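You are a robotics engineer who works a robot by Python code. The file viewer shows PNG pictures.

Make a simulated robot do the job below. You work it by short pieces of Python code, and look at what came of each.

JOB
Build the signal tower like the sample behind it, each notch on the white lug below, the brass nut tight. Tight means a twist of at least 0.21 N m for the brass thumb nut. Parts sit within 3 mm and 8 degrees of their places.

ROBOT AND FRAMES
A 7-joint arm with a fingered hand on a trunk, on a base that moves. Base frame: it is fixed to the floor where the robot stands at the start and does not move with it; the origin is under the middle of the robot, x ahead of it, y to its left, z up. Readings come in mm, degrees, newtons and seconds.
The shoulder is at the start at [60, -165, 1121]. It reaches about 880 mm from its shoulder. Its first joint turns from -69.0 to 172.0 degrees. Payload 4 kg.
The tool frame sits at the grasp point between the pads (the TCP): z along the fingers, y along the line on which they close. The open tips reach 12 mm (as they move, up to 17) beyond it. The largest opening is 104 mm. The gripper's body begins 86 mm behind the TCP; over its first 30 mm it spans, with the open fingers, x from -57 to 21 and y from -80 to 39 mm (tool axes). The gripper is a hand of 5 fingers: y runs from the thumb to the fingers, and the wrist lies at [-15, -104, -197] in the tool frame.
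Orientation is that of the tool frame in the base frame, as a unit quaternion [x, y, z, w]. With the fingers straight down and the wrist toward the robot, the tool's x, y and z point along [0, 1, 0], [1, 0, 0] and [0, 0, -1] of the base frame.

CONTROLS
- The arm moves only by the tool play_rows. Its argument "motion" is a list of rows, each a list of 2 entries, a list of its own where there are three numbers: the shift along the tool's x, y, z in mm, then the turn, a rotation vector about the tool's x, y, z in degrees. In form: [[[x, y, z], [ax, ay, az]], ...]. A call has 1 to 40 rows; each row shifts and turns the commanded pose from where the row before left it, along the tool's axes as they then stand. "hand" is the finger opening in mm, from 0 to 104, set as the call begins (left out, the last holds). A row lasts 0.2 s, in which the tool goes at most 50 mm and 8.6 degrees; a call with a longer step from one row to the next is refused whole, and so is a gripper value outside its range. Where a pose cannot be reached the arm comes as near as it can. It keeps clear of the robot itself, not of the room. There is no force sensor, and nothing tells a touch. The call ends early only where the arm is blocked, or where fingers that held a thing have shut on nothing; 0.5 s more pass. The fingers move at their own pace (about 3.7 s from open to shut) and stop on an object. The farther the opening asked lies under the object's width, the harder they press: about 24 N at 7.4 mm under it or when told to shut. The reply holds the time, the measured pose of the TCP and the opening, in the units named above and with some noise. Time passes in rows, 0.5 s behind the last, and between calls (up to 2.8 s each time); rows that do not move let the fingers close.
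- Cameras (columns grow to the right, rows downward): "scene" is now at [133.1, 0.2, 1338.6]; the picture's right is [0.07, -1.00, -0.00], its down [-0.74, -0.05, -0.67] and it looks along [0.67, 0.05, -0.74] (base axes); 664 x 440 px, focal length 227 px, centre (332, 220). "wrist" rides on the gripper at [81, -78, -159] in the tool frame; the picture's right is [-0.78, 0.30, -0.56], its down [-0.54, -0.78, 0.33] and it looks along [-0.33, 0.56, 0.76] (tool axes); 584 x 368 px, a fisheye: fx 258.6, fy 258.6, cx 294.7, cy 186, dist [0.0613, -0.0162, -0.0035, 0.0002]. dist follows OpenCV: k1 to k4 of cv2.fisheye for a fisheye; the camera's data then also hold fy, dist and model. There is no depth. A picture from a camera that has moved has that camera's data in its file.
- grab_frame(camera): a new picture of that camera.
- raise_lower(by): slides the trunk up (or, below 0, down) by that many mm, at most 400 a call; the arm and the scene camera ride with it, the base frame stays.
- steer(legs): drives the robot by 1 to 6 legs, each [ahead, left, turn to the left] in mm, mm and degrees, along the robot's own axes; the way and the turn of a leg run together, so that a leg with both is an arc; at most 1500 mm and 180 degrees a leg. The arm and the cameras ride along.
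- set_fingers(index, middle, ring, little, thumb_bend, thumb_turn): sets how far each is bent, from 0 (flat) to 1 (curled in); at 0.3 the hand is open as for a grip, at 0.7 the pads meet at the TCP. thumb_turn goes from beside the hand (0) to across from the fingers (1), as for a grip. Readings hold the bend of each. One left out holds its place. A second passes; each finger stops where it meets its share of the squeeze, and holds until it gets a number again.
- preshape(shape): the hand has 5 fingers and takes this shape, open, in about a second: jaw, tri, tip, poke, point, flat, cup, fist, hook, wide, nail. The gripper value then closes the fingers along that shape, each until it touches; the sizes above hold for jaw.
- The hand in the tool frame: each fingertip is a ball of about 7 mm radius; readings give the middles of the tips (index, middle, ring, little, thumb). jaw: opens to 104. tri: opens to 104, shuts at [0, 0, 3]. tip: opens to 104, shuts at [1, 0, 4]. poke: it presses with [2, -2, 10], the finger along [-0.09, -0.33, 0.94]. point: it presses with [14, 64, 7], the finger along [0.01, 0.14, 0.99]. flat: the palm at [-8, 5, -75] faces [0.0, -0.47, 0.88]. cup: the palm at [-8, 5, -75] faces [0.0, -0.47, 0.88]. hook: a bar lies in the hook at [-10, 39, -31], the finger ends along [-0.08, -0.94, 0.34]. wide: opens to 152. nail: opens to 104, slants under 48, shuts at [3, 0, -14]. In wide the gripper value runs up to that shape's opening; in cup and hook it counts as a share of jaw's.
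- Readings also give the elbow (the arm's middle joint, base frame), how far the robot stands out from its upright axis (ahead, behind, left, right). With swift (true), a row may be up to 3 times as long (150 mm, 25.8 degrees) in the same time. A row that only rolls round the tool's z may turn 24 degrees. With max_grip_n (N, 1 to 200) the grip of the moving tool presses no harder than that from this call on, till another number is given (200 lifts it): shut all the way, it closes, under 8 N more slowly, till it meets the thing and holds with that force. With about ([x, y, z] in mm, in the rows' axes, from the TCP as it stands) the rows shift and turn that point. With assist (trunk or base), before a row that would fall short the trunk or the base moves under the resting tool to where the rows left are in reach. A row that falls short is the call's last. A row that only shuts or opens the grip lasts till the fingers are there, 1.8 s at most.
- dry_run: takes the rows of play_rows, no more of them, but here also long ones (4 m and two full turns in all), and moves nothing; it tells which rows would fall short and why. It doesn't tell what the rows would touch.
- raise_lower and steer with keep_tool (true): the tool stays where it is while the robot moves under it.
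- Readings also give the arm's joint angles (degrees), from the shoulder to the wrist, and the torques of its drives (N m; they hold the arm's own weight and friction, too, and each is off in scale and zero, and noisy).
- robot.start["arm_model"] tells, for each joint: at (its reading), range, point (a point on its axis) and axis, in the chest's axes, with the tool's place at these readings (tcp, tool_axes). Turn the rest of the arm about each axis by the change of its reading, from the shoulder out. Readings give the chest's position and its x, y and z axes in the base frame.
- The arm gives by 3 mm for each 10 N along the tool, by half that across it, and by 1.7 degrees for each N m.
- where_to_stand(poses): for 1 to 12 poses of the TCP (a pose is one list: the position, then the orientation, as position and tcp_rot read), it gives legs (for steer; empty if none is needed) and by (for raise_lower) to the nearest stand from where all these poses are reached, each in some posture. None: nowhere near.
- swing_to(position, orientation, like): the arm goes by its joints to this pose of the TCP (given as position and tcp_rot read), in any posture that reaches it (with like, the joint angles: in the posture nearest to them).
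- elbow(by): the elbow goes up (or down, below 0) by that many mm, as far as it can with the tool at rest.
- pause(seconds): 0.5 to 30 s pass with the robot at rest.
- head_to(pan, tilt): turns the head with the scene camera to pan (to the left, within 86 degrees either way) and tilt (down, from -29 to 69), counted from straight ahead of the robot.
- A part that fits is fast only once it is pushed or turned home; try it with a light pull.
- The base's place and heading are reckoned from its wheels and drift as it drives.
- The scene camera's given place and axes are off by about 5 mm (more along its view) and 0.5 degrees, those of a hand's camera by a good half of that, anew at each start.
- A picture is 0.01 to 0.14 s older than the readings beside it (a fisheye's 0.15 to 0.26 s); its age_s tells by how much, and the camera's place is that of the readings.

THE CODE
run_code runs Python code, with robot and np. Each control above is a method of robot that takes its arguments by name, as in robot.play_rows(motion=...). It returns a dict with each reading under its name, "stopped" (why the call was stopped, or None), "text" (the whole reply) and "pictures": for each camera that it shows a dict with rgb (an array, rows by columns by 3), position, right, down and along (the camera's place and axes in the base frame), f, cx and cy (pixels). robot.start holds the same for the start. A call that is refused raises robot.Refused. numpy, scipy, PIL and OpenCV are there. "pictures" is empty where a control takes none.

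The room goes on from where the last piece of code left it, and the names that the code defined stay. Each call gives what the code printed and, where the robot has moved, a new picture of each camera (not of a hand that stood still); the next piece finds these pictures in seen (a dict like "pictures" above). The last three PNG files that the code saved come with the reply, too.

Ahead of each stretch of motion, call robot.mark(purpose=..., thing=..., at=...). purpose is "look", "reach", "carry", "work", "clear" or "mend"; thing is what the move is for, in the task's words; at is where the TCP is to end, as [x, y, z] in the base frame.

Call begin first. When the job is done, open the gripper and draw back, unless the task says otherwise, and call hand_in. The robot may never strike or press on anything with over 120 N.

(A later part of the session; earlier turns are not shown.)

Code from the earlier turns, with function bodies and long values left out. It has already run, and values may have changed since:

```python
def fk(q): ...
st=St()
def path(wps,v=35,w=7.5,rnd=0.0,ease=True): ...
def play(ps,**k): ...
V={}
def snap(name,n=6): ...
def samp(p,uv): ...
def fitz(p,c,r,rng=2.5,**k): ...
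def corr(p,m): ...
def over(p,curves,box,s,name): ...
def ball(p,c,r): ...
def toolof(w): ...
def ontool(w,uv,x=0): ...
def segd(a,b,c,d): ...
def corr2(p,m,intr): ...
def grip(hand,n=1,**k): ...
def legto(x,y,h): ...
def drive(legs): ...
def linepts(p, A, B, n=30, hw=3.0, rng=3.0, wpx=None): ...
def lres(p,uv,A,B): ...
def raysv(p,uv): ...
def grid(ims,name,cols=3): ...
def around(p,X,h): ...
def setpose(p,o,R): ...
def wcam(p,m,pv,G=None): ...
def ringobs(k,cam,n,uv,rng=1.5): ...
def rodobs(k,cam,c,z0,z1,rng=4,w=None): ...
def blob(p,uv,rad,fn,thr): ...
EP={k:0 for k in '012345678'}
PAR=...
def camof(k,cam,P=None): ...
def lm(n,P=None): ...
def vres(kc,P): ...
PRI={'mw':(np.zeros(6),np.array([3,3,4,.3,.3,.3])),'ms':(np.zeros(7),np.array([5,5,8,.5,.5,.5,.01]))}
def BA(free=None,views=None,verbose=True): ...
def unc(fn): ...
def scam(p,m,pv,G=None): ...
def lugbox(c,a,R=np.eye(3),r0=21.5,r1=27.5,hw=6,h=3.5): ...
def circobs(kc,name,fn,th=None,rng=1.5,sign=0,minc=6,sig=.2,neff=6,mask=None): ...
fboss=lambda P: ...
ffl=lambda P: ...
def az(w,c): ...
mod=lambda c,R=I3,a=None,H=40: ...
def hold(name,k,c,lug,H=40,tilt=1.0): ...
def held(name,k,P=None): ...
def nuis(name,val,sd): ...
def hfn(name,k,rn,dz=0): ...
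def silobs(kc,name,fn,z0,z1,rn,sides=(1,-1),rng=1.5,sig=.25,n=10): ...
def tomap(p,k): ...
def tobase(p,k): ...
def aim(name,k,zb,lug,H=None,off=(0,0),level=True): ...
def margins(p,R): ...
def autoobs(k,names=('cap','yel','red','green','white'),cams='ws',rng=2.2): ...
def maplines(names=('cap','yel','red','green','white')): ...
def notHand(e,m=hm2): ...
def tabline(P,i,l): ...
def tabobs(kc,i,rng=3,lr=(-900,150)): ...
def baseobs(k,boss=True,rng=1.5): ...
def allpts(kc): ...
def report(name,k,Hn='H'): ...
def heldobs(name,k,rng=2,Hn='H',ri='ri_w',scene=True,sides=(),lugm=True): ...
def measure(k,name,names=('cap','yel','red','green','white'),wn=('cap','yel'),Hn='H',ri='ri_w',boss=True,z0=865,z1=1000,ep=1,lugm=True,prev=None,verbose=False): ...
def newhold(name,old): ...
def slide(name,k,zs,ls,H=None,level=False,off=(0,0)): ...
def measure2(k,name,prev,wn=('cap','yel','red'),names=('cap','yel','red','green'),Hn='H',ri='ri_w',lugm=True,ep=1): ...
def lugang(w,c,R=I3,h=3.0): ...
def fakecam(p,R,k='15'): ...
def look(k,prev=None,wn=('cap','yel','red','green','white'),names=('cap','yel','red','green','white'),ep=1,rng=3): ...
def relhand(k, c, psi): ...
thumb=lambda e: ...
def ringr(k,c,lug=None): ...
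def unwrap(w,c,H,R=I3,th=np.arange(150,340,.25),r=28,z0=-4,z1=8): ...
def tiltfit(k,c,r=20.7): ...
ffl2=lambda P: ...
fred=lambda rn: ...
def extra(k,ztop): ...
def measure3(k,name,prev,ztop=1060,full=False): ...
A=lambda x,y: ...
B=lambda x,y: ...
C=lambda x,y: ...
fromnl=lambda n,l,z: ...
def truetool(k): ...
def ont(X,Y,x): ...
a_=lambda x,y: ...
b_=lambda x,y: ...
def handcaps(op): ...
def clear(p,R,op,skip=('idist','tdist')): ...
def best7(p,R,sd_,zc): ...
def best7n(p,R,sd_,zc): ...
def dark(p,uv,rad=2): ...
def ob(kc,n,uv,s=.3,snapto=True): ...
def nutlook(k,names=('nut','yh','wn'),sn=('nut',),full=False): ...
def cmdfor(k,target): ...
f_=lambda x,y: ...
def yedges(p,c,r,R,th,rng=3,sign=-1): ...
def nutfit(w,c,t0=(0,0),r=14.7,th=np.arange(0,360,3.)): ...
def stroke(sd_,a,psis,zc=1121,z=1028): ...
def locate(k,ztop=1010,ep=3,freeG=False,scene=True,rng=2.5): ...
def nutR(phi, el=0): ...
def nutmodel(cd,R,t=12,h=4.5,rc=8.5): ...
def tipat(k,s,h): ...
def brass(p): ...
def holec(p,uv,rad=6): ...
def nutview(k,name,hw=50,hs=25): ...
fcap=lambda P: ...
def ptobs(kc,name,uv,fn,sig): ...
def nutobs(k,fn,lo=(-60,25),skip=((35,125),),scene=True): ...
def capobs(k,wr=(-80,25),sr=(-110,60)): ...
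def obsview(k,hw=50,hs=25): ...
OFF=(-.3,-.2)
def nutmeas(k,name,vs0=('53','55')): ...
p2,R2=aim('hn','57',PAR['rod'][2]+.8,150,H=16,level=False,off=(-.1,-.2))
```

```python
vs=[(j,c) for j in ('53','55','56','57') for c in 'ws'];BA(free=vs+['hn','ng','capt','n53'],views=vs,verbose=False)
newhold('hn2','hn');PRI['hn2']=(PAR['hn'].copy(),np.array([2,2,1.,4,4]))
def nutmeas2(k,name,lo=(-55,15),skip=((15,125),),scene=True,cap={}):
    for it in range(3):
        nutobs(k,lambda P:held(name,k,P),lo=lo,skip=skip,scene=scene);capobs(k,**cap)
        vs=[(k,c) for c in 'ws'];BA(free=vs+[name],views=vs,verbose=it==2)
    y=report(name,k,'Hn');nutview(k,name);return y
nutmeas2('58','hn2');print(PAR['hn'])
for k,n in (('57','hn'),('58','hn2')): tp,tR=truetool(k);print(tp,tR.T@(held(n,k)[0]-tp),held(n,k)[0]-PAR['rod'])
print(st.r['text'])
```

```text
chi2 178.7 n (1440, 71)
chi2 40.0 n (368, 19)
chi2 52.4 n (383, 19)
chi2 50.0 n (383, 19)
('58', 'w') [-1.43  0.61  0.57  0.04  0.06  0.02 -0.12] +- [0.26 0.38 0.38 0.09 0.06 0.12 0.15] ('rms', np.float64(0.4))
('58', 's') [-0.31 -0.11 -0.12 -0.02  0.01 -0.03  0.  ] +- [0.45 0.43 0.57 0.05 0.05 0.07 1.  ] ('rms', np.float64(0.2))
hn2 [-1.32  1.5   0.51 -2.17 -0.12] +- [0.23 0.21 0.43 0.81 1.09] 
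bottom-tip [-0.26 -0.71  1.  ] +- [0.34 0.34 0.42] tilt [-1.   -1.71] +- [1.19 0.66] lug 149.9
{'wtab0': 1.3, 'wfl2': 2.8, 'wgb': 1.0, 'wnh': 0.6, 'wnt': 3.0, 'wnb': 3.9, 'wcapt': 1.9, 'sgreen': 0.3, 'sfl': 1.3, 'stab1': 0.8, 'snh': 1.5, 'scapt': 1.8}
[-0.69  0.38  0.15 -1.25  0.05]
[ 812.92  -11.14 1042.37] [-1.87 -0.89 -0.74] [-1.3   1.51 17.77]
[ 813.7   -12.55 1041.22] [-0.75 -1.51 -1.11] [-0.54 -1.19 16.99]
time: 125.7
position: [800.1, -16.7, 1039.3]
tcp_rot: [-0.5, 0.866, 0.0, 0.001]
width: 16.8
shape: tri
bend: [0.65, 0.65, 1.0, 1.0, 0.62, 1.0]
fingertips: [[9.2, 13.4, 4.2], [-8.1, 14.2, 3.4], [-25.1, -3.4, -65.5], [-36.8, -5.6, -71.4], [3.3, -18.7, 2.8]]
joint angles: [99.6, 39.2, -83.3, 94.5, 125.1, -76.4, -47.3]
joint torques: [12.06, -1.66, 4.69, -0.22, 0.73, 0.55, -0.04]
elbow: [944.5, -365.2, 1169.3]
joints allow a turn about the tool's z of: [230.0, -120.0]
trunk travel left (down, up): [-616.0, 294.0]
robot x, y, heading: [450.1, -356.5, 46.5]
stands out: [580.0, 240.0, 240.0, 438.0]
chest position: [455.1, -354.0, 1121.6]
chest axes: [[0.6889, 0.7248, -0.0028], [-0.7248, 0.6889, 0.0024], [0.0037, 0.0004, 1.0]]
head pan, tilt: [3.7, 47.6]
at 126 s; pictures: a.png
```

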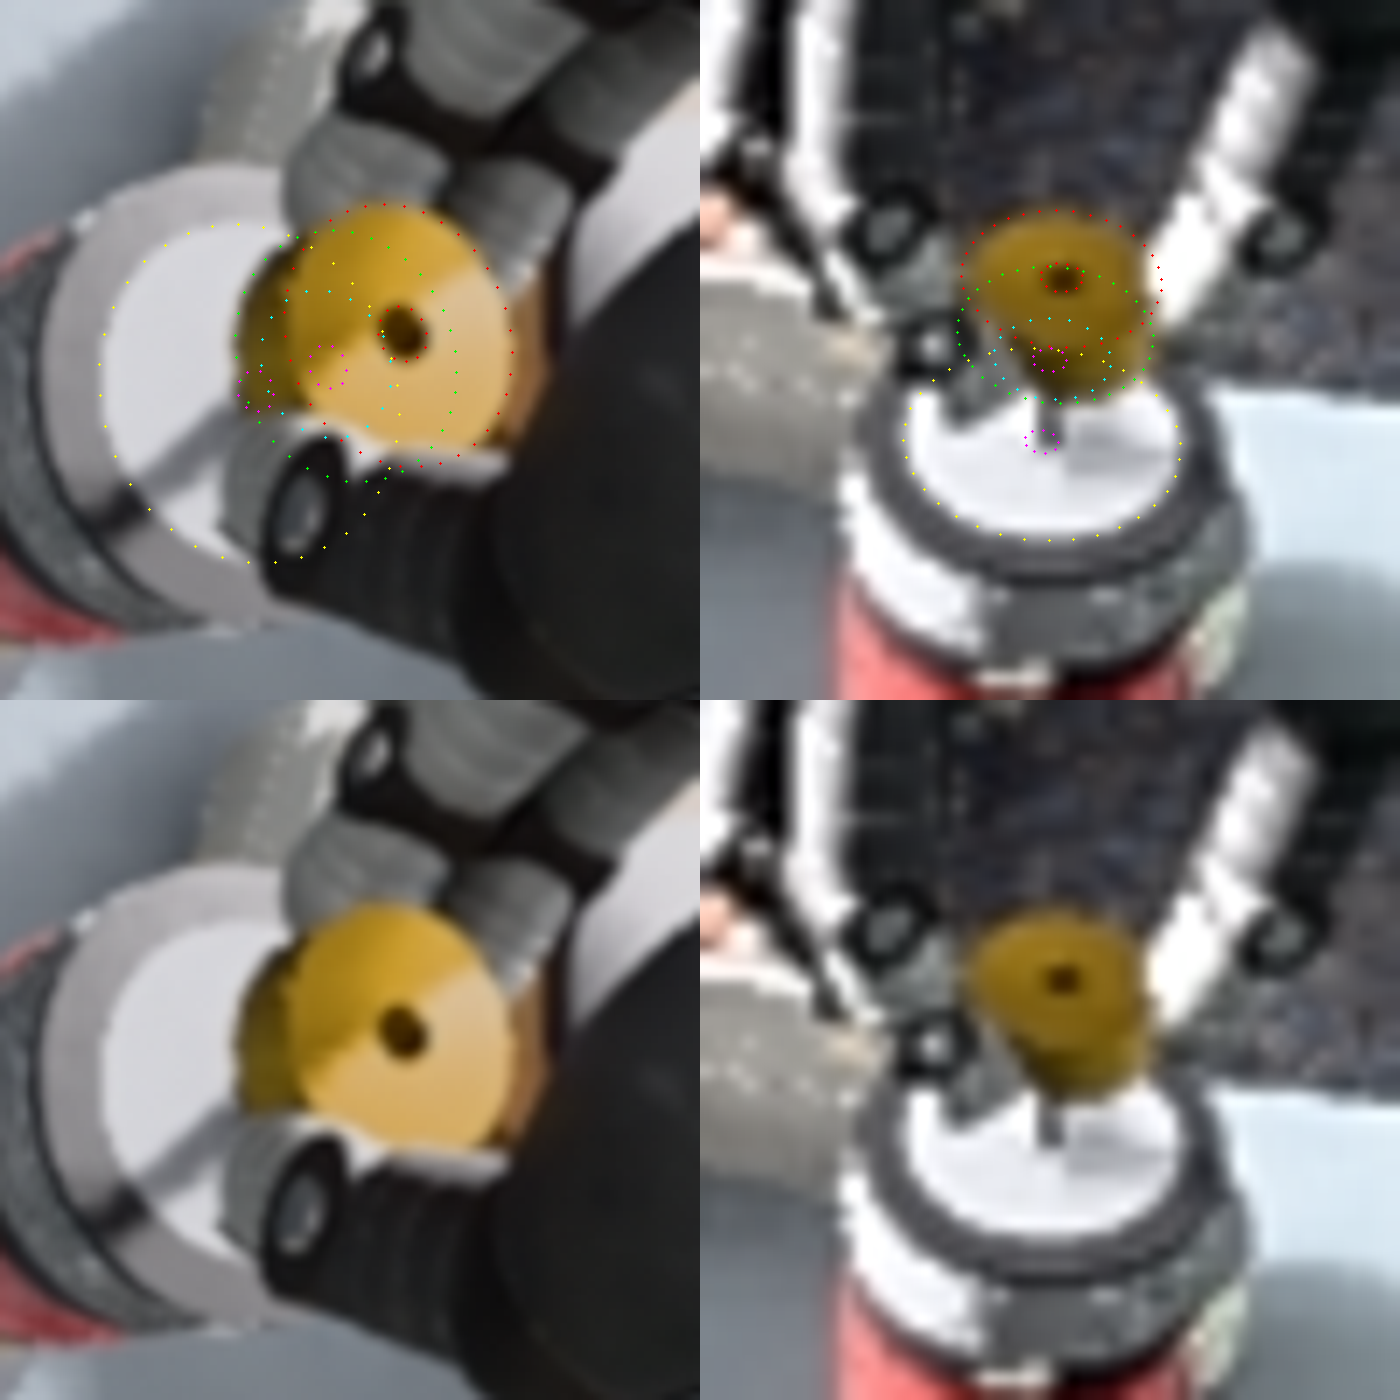

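```python
play(path([(st.p+[.2,.4,-4.2],st.R)],v=2.2,ease=False))
def nutnew(k,name,old,**kw):
    snap(k);EP[k]=3;print(st.r['fingertips']);locate(k);newhold(name,old);PRI[name]=(PAR[old].copy(),np.array([2,2,2.,4,4]));y=nutmeas2(k,name,**kw)
    tp,tR=truetool(k);print('tcp',tp,'nut in tool',tR.T@(held(name,k)[0]-tp),'top-tip',held(name,k)[0]-PAR['rod']);return y
nutnew('59','hn3','hn2')
```

```text
t 126.3 stopped None p [ 799.6  -16.4 1039. ] dp [-1.68  0.47  2.69] dr [ 0.16 -0.04  0.  ] w 16.9
  q [99.4, 39.2, -83.3, 94.5, 125.0, -76.3, -47.4] tq [11.12, -0.97, 3.84, -0.04, 0.33, 0.4, -0.05] elb [942.2, -366.8, 1167.0] chest [454.9, -354.1, 1121.7] xyh [450.1, -356.5, 46.5]
[[9.2, 13.4, 4.2], [-9.6, 13.9, 2.3], [-25.1, -3.4, -65.5], [-36.8, -5.6, -71.4], [2.3, -19.2, 3.2]]
s green ok [-0.  0.] 20.8 0.2 44 | 
chi2 3.3 n (163, 14)
s green ok [0.  0.1] 20.8 0.2 44 | 
chi2 13.5 n (224, 14)
s green ok [0. 0.] 20.8 0.2 44 | 
chi2 16.2 n (227, 14)
('59', 'w') [ 0.03 -0.2   0.28 -0.08 -0.03  0.05 -0.08] +- [0.56 0.6  0.49 0.1  0.08 0.12 0.16] ('rms', np.float64(0.3))
('59', 's') [ 0.09 -0.03  0.09 -0.01  0.01 -0.    0.  ] +- [0.54 0.54 0.58 0.05 0.05 0.09 1.  ] ('rms', np.float64(0.2))
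chi2 35.7 n (383, 19)
chi2 33.9 n (380, 19)
chi2 34.9 n (380, 19)
('59', 'w') [ 0.02 -0.52  0.11 -0.05 -0.03  0.04 -0.09] +- [0.26 0.39 0.38 0.09 0.06 0.12 0.15] ('rms', np.float64(0.4))
('59', 's') [ 0.04 -0.07  0.06 -0.01  0.01 -0.01  0.  ] +- [0.45 0.43 0.57 0.05 0.05 0.07 1.  ] ('rms', np.float64(0.2))
hn3 [-1.15  1.26  0.52 -2.8   0.17] +- [0.24 0.22 0.47 0.82 1.08] 
bottom-tip [ 0.95 -1.27 -0.43] +- [0.34 0.33 0.41] tilt [-1.65 -2.07] +- [1.19 0.65] lug 150.0
{'wtab0': 1.3, 'wfl2': 3.4, 'wgb': 0.7, 'wnh': 0.6, 'wnt': 2.8, 'wnb': 1.7, 'wcapt': 2.2, 'sgreen': 0.3, 'sfl': 1.2, 'stab1': 0.8, 'snh': 0.2, 'scapt': 1.6}
tcp [ 814.76  -13.49 1039.78] nut in tool [-0.99 -1.34 -1.11] top-tip [ 0.49 -1.84 15.55]
at 126 s; pictures: scene, wrist, a.png
```

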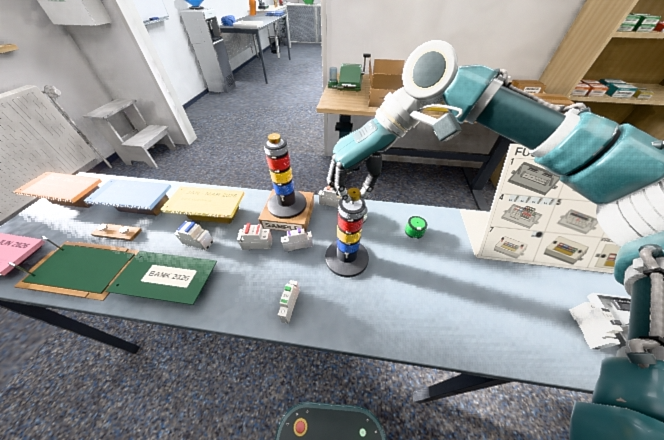

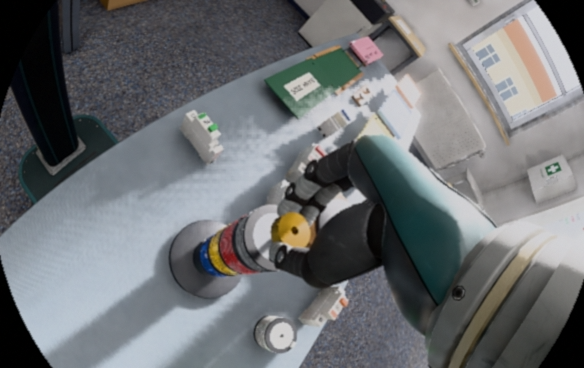

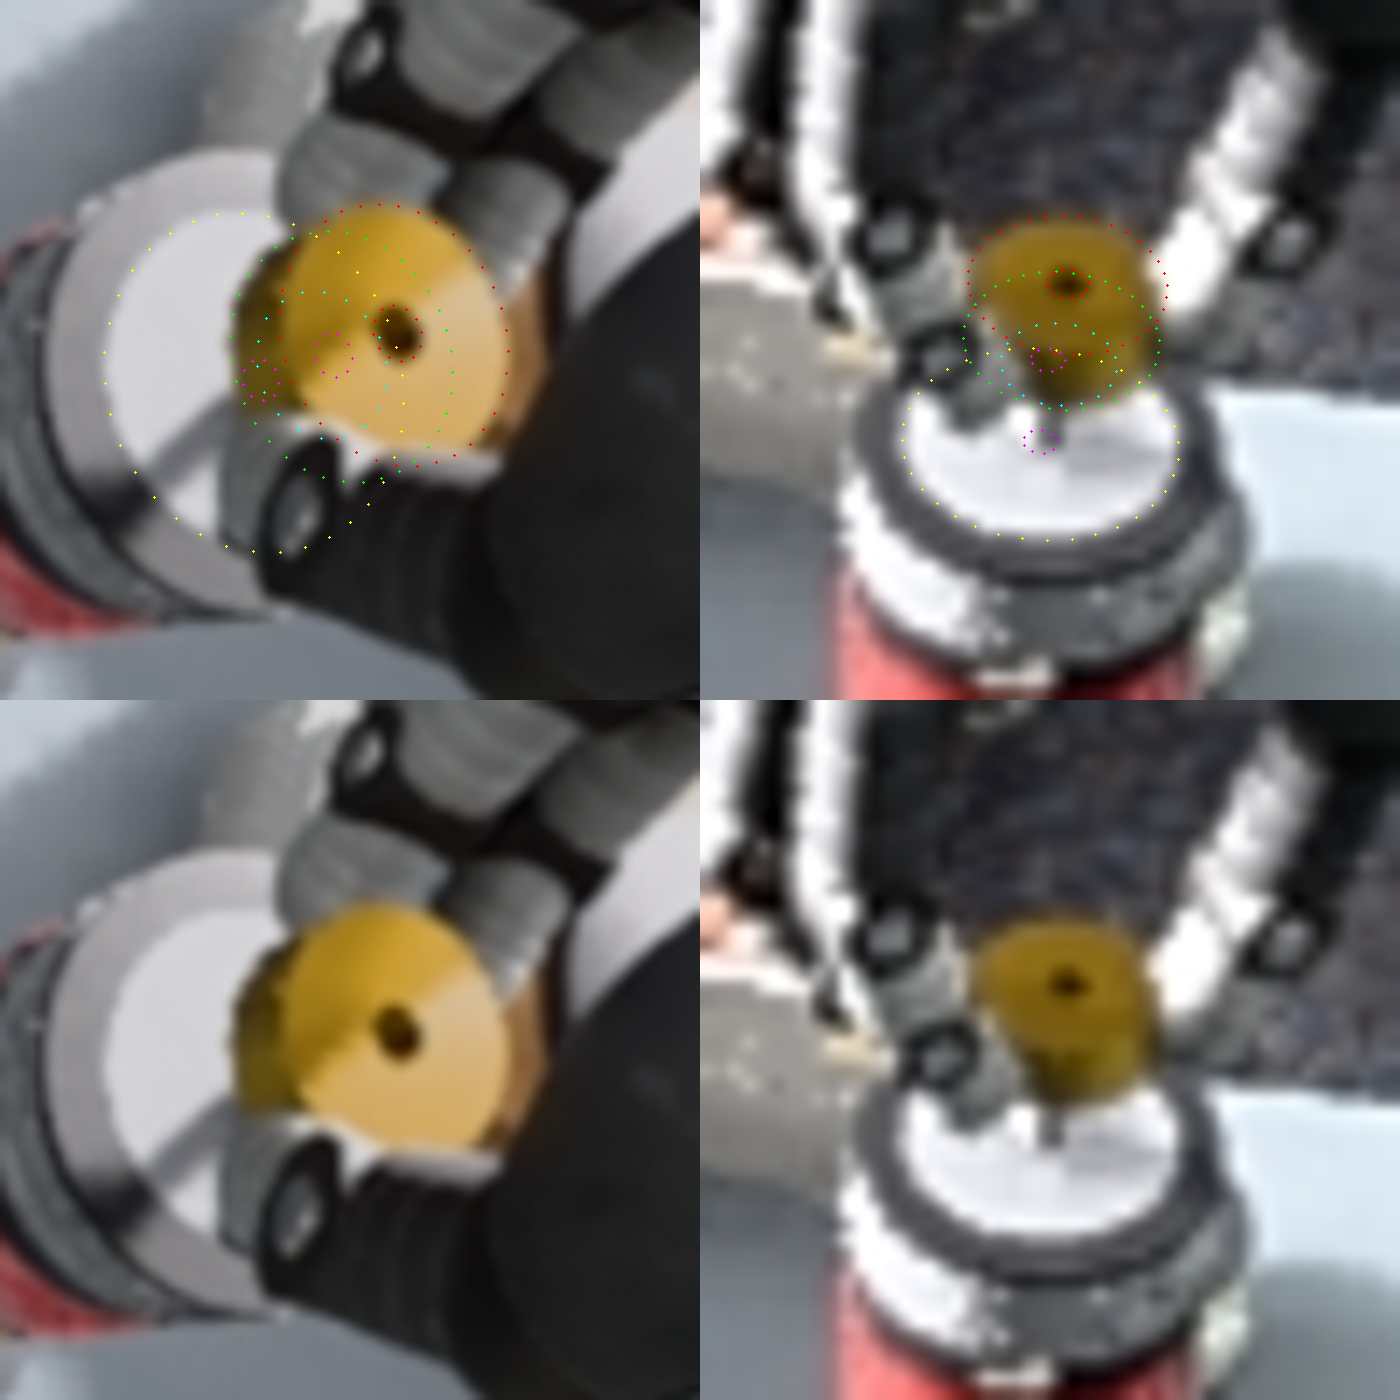

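```python
play(path([(st.p+[-1.3,1.4,0],st.R)],v=1.0,ease=False))
nutnew('60','hn4','hn3')
```

```text
t 126.9 stopped None p [ 799.3  -16.4 1038.9] dp [-0.68 -0.93  2.59] dr [ 0.16 -0.04  0.  ] w 17.1
  q [99.3, 39.1, -83.3, 94.5, 124.9, -76.3, -47.4] tq [11.66, -2.48, 3.89, -0.04, 0.5, 0.4, 0.02] elb [945.6, -364.9, 1167.8] chest [455.4, -354.7, 1121.0] xyh [450.1, -356.6, 46.4]
[[9.2, 13.4, 4.2], [-9.6, 13.9, 2.3], [-25.1, -3.4, -65.5], [-36.8, -5.6, -71.4], [1.9, -20.0, 3.5]]
s green ok [-0.   0.1] 20.9 0.16 44 | 
chi2 3.7 n (163, 14)
s green ok [0. 0.] 20.9 0.16 44 | 
chi2 10.7 n (226, 14)
s green ok [0. 0.] 20.9 0.16 44 | 
chi2 12.8 n (227, 14)
('60', 'w') [-0.13 -0.15 -0.2  -0.06 -0.04  0.04 -0.1 ] +- [0.56 0.6  0.49 0.1  0.08 0.12 0.16] ('rms', np.float64(0.3))
('60', 's') [ 0.06 -0.03  0.08 -0.    0.01 -0.01  0.  ] +- [0.54 0.54 0.58 0.05 0.05 0.09 1.  ] ('rms', np.float64(0.2))
chi2 36.8 n (383, 19)
chi2 37.7 n (380, 19)
chi2 38.3 n (380, 19)
('60', 'w') [ 0.08 -0.93 -0.66  0.01 -0.01  0.01 -0.12] +- [0.25 0.38 0.38 0.09 0.06 0.12 0.15] ('rms', np.float64(0.4))
('60', 's') [-0.09 -0.06  0.04 -0.01  0.01 -0.02  0.  ] +- [0.45 0.43 0.56 0.05 0.05 0.07 1.  ] ('rms', np.float64(0.2))
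hn4 [-1.27  0.98  1.03 -2.38  0.23] +- [0.24 0.23 0.47 0.82 1.1 ] 
bottom-tip [ 0.89 -1.21 -0.67] +- [0.34 0.34 0.41] tilt [-1.5  -1.77] +- [1.21 0.65] lug 149.9
{'wtab0': 1.3, 'wfl2': 3.1, 'wgb': 0.3, 'wnh': 1.2, 'wnt': 2.6, 'wnb': 3.2, 'wcapt': 2.1, 'sgreen': 0.2, 'sfl': 1.3, 'stab1': 0.8, 'snh': 0.3, 'scapt': 1.4}
tcp [ 814.5   -13.54 1039.02] nut in tool [-1.27 -1.46 -1.63] top-tip [ 0.47 -1.71 15.31]
at 127 s; pictures: scene, wrist, a.png
```

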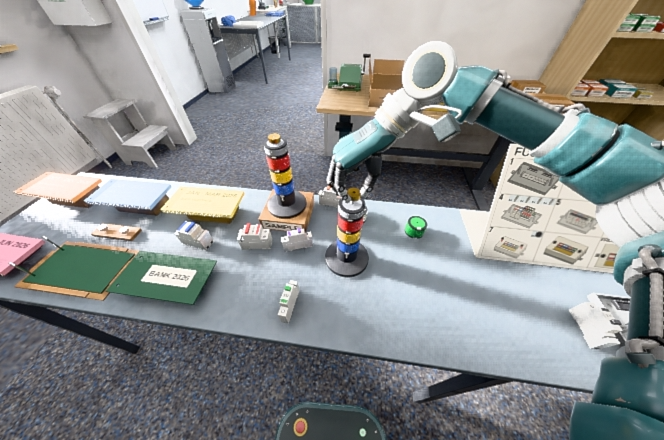

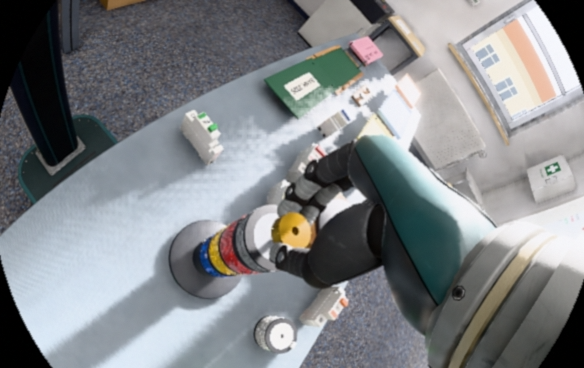

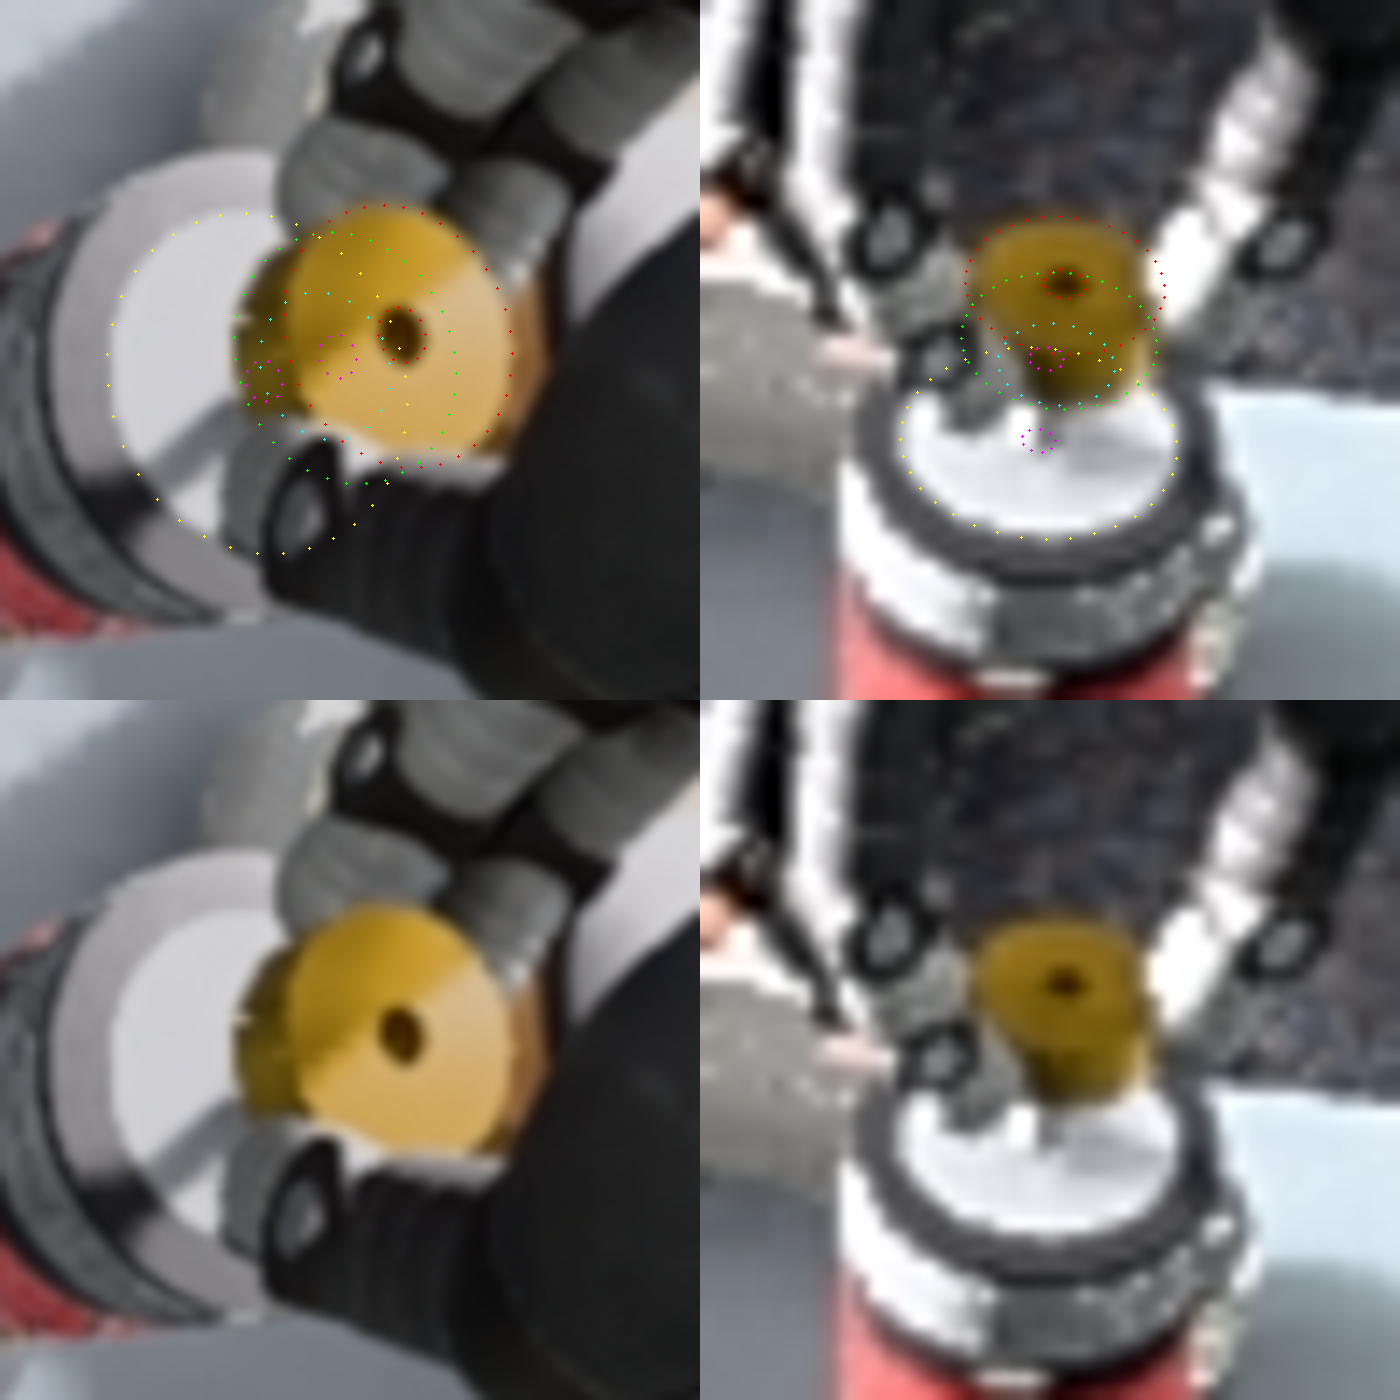

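```python
def jac(r):
    p,R,pts,ax=fk(np.array(r['joint angles']));C=np.array(r['chest axes']).T
    return np.c_[np.cross(ax,(p-pts)/1000)@C.T,ax@C.T]   # 7 x 6: tau = J @ wrench exerted by the tool
np.set_printoptions(precision=3,suppress=True,linewidth=150)
J=jac(st.r);print(J)
sg=np.array([.3,.3,.15,.2,.05,.05,.05])
t0=np.mean([V[k]['r']['joint torques'] for k in ('56','57')],0)
for k in ('55','56','57','58','59','60'):
    d=np.array(V[k]['r']['joint torques'])-t0;F=np.linalg.lstsq(J[:,:3]/sg[:,None],d/sg,rcond=None)[0];print(k,F,(J[:,:3]@F-d)/sg)
np.set_printoptions(precision=2)
```

```text
[[ 0.057  0.06   0.422  0.725 -0.689  0.001]
 [ 0.393 -0.172  0.024  0.111  0.115 -0.987]
 [-0.061  0.105  0.38   0.985  0.121  0.125]
 [-0.307 -0.156 -0.067 -0.095 -0.23   0.969]
 [-0.197 -0.064  0.083 -0.222  0.953  0.204]
 [-0.041  0.211  0.061  0.85   0.292 -0.438]
 [-0.028 -0.025  0.009 -0.516  0.3   -0.802]]
55 [ 0.074 -0.309  0.541] [-0.57  -0.215 -0.242 -1.654  0.606 -0.096 -0.094]
56 [-0.19   0.223 -0.232] [-0.201  0.237 -0.255 -0.704  0.475  0.011 -0.744]
57 [ 0.19  -0.223  0.232] [ 0.201 -0.237  0.255  0.704 -0.475 -0.011  0.744]
58 [-0.224  0.129 -0.184] [ 0.708  0.484 -0.652  0.006  0.009  0.299  1.33 ]
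59 [ 0.735  0.164 -2.414] [ 0.89  -0.759 -1.002 -1.646  0.47  -0.075  0.578]
60 [-0.209  0.152 -2.291] [-0.918  3.052 -0.647 -0.227  1.003  0.797 -0.264]
at 127 s; pictures: none, as the robot has not moved
```

```python
def force(r=None):
    r=st.r if r is None else r;J=jac(r);d=np.array(r['joint torques'])-t0;return np.linalg.lstsq(J[:,:3]/sg[:,None],d/sg,rcond=None)[0]
play(path([(st.p+[-1.0,1.3,0],st.R)],v=1.0,ease=False))
nutnew('61','hn5','hn4');print(force())
```

```text
t 127.5 stopped None p [ 798.6  -14.2 1036.8] dp [-0.38 -0.03  0.49] dr [-0.1  -0.06  0.  ] w 16.5
  q [99.2, 38.9, -83.3, 94.5, 124.8, -76.1, -47.2] tq [12.46, -2.35, 4.93, 0.01, 0.78, 0.68, 0.09] elb [945.1, -361.8, 1167.3] chest [455.7, -354.3, 1120.9] xyh [450.1, -356.5, 46.5]
[[9.2, 13.4, 4.2], [-10.1, 15.3, 4.1], [-25.1, -3.4, -65.5], [-36.8, -5.6, -71.4], [-0.1, -19.7, 3.2]]
s green ok [-0.1  0. ] 20.8 0.19 44 | 
chi2 3.3 n (163, 14)
s green ok [0. 0.] 20.8 0.19 44 | 
chi2 11.2 n (225, 14)
s green ok [0. 0.] 20.8 0.19 44 | 
chi2 12.9 n (226, 14)
('61', 'w') [-0.11 -0.14  0.51 -0.05  0.03  0.07 -0.15] +- [0.56 0.6  0.49 0.1  0.08 0.12 0.16] ('rms', np.float64(0.3))
('61', 's') [ 0.09 -0.02  0.05 -0.01  0.02  0.    0.  ] +- [0.54 0.54 0.58 0.05 0.05 0.09 1.  ] ('rms', np.float64(0.1))
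chi2 31.0 n (382, 19)
chi2 32.8 n (383, 19)
chi2 30.7 n (381, 19)
('61', 'w') [-0.15 -0.55  0.08 -0.01  0.04  0.06 -0.17] +- [0.25 0.38 0.38 0.09 0.06 0.12 0.15] ('rms', np.float64(0.3))
('61', 's') [ 0.02  0.05  0.02 -0.01  0.02 -0.01  0.  ] +- [0.45 0.43 0.57 0.05 0.05 0.07 1.  ] ('rms', np.float64(0.2))
hn5 [-1.03  0.65  0.75 -2.08  0.68] +- [0.24 0.23 0.46 0.81 1.08] 
bottom-tip [-0.52  1.09 -2.99] +- [0.34 0.34 0.41] tilt [-1.75 -1.09] +- [1.19 0.65] lug 150.0
{'wtab0': 1.5, 'wfl2': 3.1, 'wgb': 0.6, 'wnh': 0.6, 'wnt': 2.8, 'wnb': 1.9, 'wcapt': 1.7, 'sgreen': 0.3, 'sfl': 1.1, 'stab1': 0.7, 'snh': 0.3, 'scapt': 1.2}
tcp [ 813.06  -11.46 1037.  ] nut in tool [-1.6  -1.22 -1.34] top-tip [-1.01  0.78 13.  ]
[-0.76  0.59  0.13]
at 128 s; pictures: scene, wrist, a.png
```

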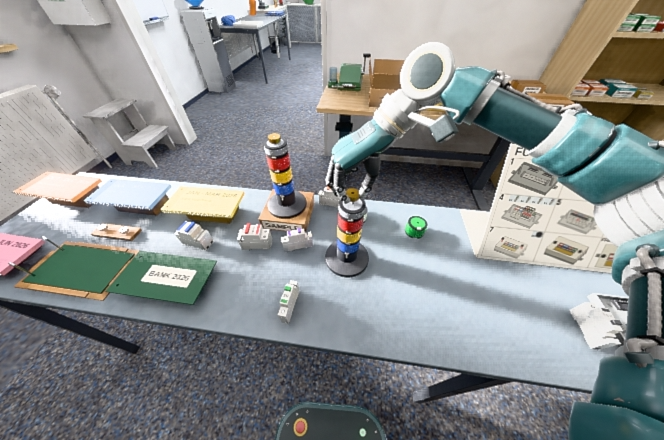

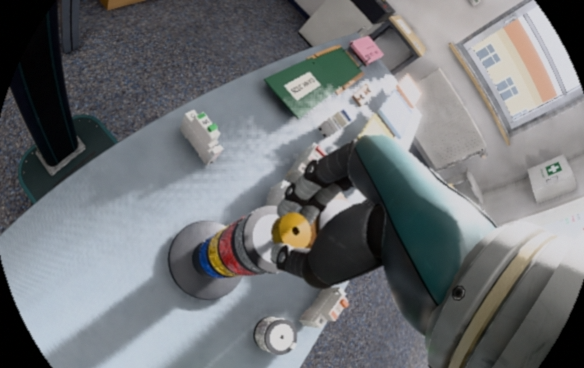

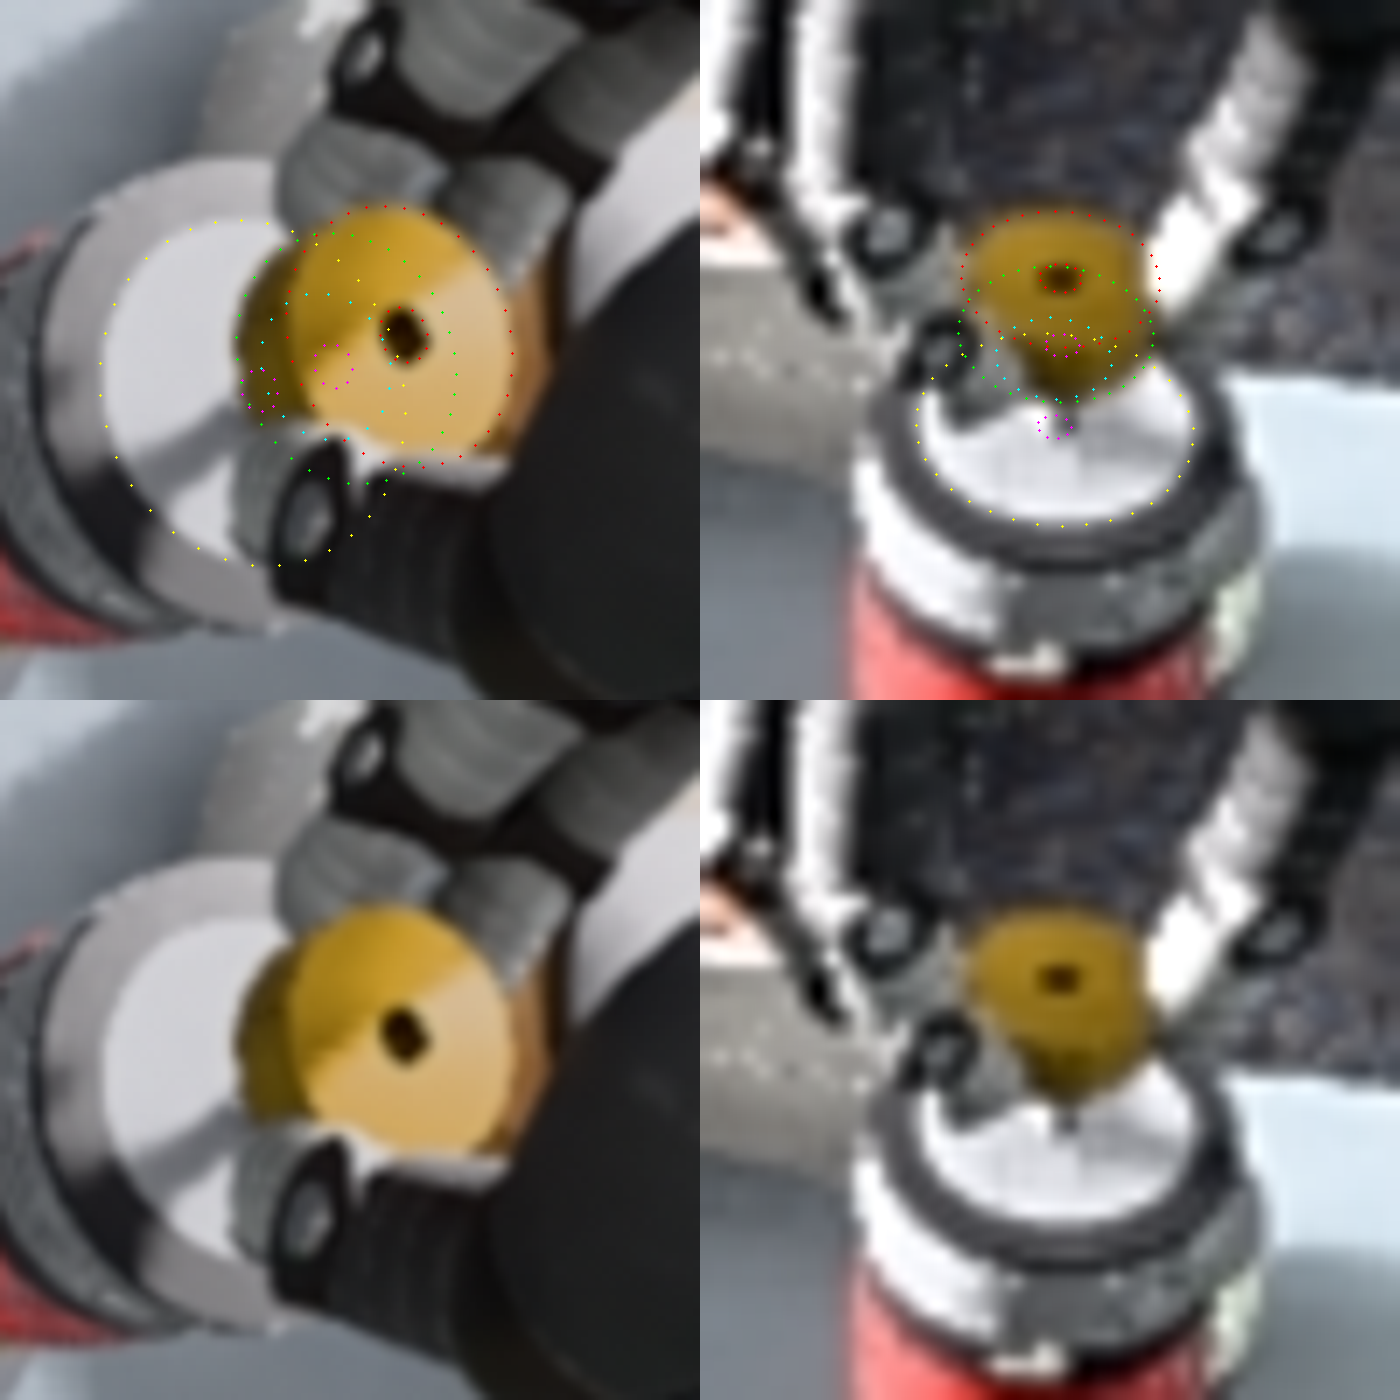

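```python
play(path([(st.p+[.3,-.9,-5],st.R)],v=2.5,ease=False))
nutnew('62','hn6','hn5');print(force())
```

```text
t 128.5 stopped None p [ 798.3  -13.7 1030.6] dp [-0.98  1.37 -0.71] dr [ 0.06 -0.1   0.  ] w 16.3
  q [98.8, 38.8, -83.4, 94.7, 124.3, -75.7, -47.2] tq [11.73, -2.68, 4.76, 0.42, 0.94, 0.97, 0.03] elb [944.1, -363.6, 1168.2] chest [456.0, -354.8, 1121.0] xyh [450.2, -356.6, 46.4]
[[9.2, 13.4, 4.2], [-10.1, 15.3, 4.1], [-25.1, -3.4, -65.5], [-36.8, -5.6, -71.4], [-0.1, -19.7, 3.2]]
s green ok [-0.1  0. ] 21.0 0.14 44 | 
chi2 4.1 n (163, 14)
s green ok [0. 0.] 21.0 0.14 44 | 
chi2 13.6 n (228, 14)
s green ok [0. 0.] 21.0 0.14 44 | 
chi2 13.6 n (228, 14)
('62', 'w') [-0.41 -0.1  -0.12 -0.04  0.05  0.06 -0.09] +- [0.56 0.6  0.48 0.1  0.08 0.12 0.16] ('rms', np.float64(0.3))
('62', 's') [ 0.15 -0.06  0.11 -0.01  0.02 -0.01  0.  ] +- [0.54 0.54 0.58 0.05 0.05 0.09 1.  ] ('rms', np.float64(0.2))
chi2 45.9 n (384, 19)
chi2 43.5 n (380, 19)
chi2 42.6 n (380, 19)
('62', 'w') [-1.01 -0.83 -0.52  0.02  0.01  0.02 -0.15] +- [0.24 0.38 0.37 0.09 0.06 0.12 0.15] ('rms', np.float64(0.4))
('62', 's') [ 0.26  0.04  0.15 -0.    0.02 -0.    0.  ] +- [0.45 0.43 0.57 0.05 0.05 0.07 1.  ] ('rms', np.float64(0.2))
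hn6 [-1.18  0.21  0.69 -2.38  0.31] +- [0.25 0.23 0.47 0.82 1.09] 
bottom-tip [-0.5   1.46 -6.91] +- [0.34 0.34 0.42] tilt [-1.62 -1.64] +- [1.21 0.64] lug 149.9
{'wtab0': 1.4, 'wfl2': 3.1, 'wgb': 0.1, 'wnh': 0.2, 'wnt': 2.5, 'wnb': 3.8, 'wcapt': 1.9, 'sgreen': 0.6, 'sfl': 1.2, 'stab1': 0.8, 'snh': 0.6, 'scapt': 2.2}
tcp [ 812.76  -11.54 1033.13] nut in tool [-2.04 -1.38 -1.28] top-tip [-0.95  1.    9.08]
[-2.32  1.89 -0.94]
at 129 s; pictures: scene, wrist, a.png
```

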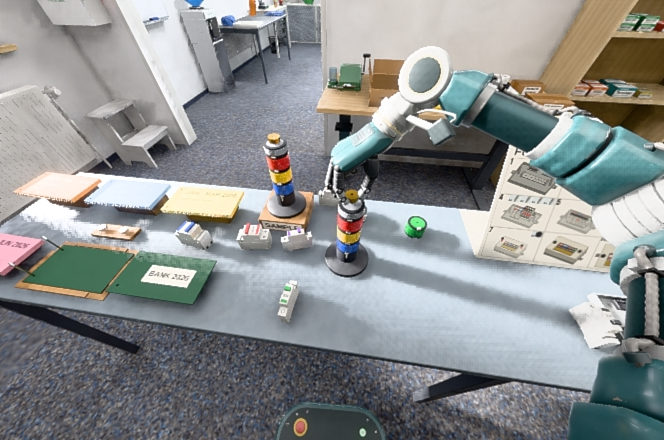

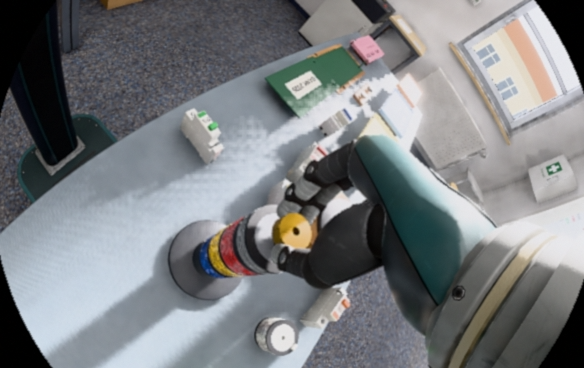

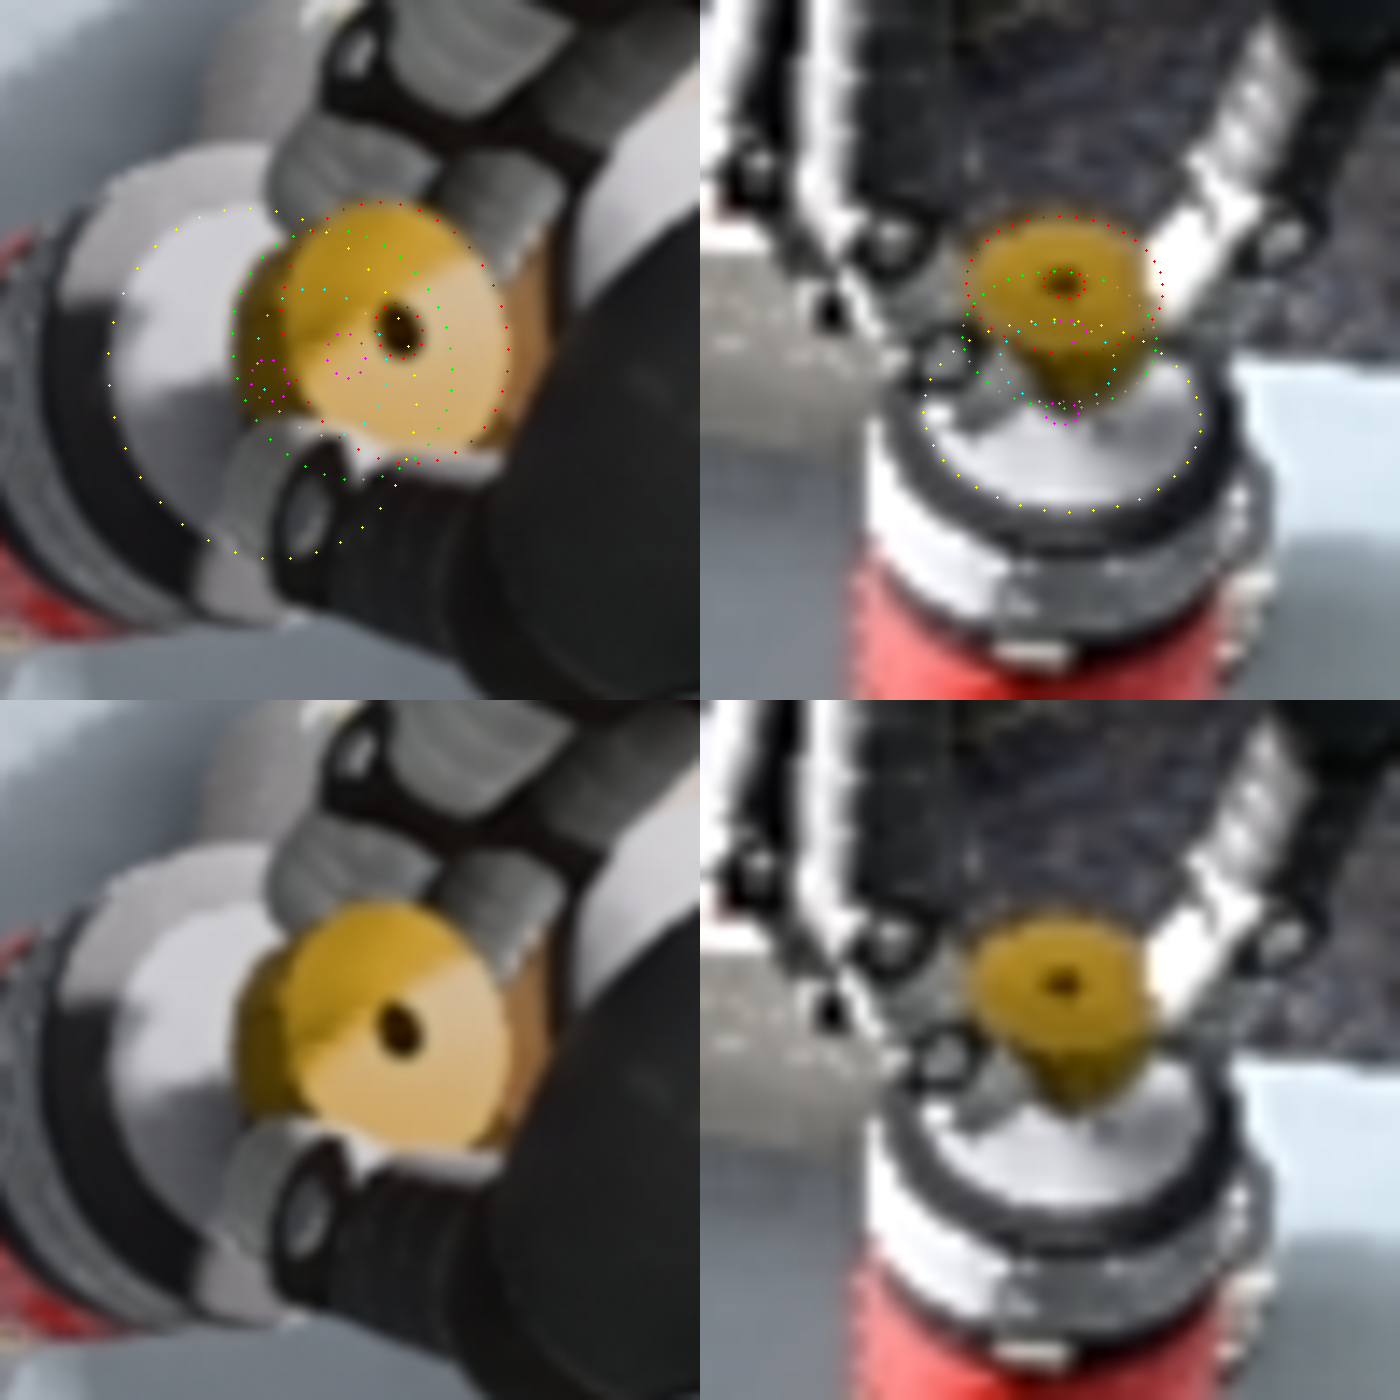

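```python
play(path([(st.p+[1.3,-1.7,-2],st.R),(st.p+[1.5,-2,-5.5],st.R)],v=3,ease=False))
nutnew('63','hn7','hn6');print(force())
```

```text
t 129.6 stopped None p [ 798.2  -15.  1028.1] dp [-2.58  2.07  2.29] dr [ 0.2   0.11 -0.1 ] w 16.3
  q [98.1, 39.5, -83.3, 95.2, 124.2, -75.2, -47.6] tq [11.22, -1.41, 3.92, -0.25, 0.51, -0.28, 0.05] elb [944.1, -364.5, 1161.3] chest [455.2, -353.9, 1121.0] xyh [450.1, -356.5, 46.5]
[[9.2, 13.4, 4.2], [-10.1, 15.3, 4.1], [-25.1, -3.4, -65.5], [-36.8, -5.6, -71.4], [-0.1, -19.7, 3.2]]
s green ok [-0.   0.1] 20.9 0.2 44 | 
chi2 4.2 n (163, 14)
s green ok [0.1 0.1] 20.9 0.2 44 | 
chi2 11.3 n (226, 14)
s green ok [0.1 0.1] 20.9 0.2 44 | 
chi2 11.6 n (227, 14)
('63', 'w') [ 0.01 -0.19  0.08 -0.06 -0.06  0.04 -0.18] +- [0.55 0.6  0.48 0.1  0.08 0.12 0.16] ('rms', np.float64(0.3))
('63', 's') [ 0.18 -0.04  0.16 -0.01  0.02 -0.02  0.  ] +- [0.54 0.54 0.58 0.05 0.05 0.09 1.  ] ('rms', np.float64(0.2))
chi2 76.1 n (374, 19)
chi2 76.7 n (375, 19)
chi2 75.3 n (375, 19)
('63', 'w') [-0.72 -0.68 -0.16 -0.02 -0.12  0.01 -0.24] +- [0.26 0.38 0.37 0.09 0.06 0.12 0.15] ('rms', np.float64(0.4))
('63', 's') [ 0.32  0.01  0.11 -0.    0.02 -0.    0.  ] +- [0.47 0.43 0.57 0.05 0.05 0.07 1.  ] ('rms', np.float64(0.6))
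hn7 [-0.6  -0.22  0.45 -1.78  0.09] +- [0.26 0.24 0.49 0.82 1.09] 
bottom-tip [ -0.31   1.03 -12.01] +- [0.35 0.37 0.45] tilt [-0.96 -1.44] +- [1.2  0.65] lug 149.9
{'wtab0': 1.3, 'wfl2': 2.7, 'wgb': 0.1, 'wnh': 0.7, 'wnt': 2.8, 'wnb': 4.1, 'wcapt': 2.3, 'sgreen': 1.0, 'sfl': 1.3, 'stab1': 0.8, 'snh': 1.5, 'scapt': 6.6}
tcp [ 813.42  -12.57 1028.28] nut in tool [-2.47 -0.8  -1.03] top-tip [-0.58  0.63  3.98]
[ 1.16 -2.99 -1.49]
at 130 s; pictures: scene, wrist, a.png
```

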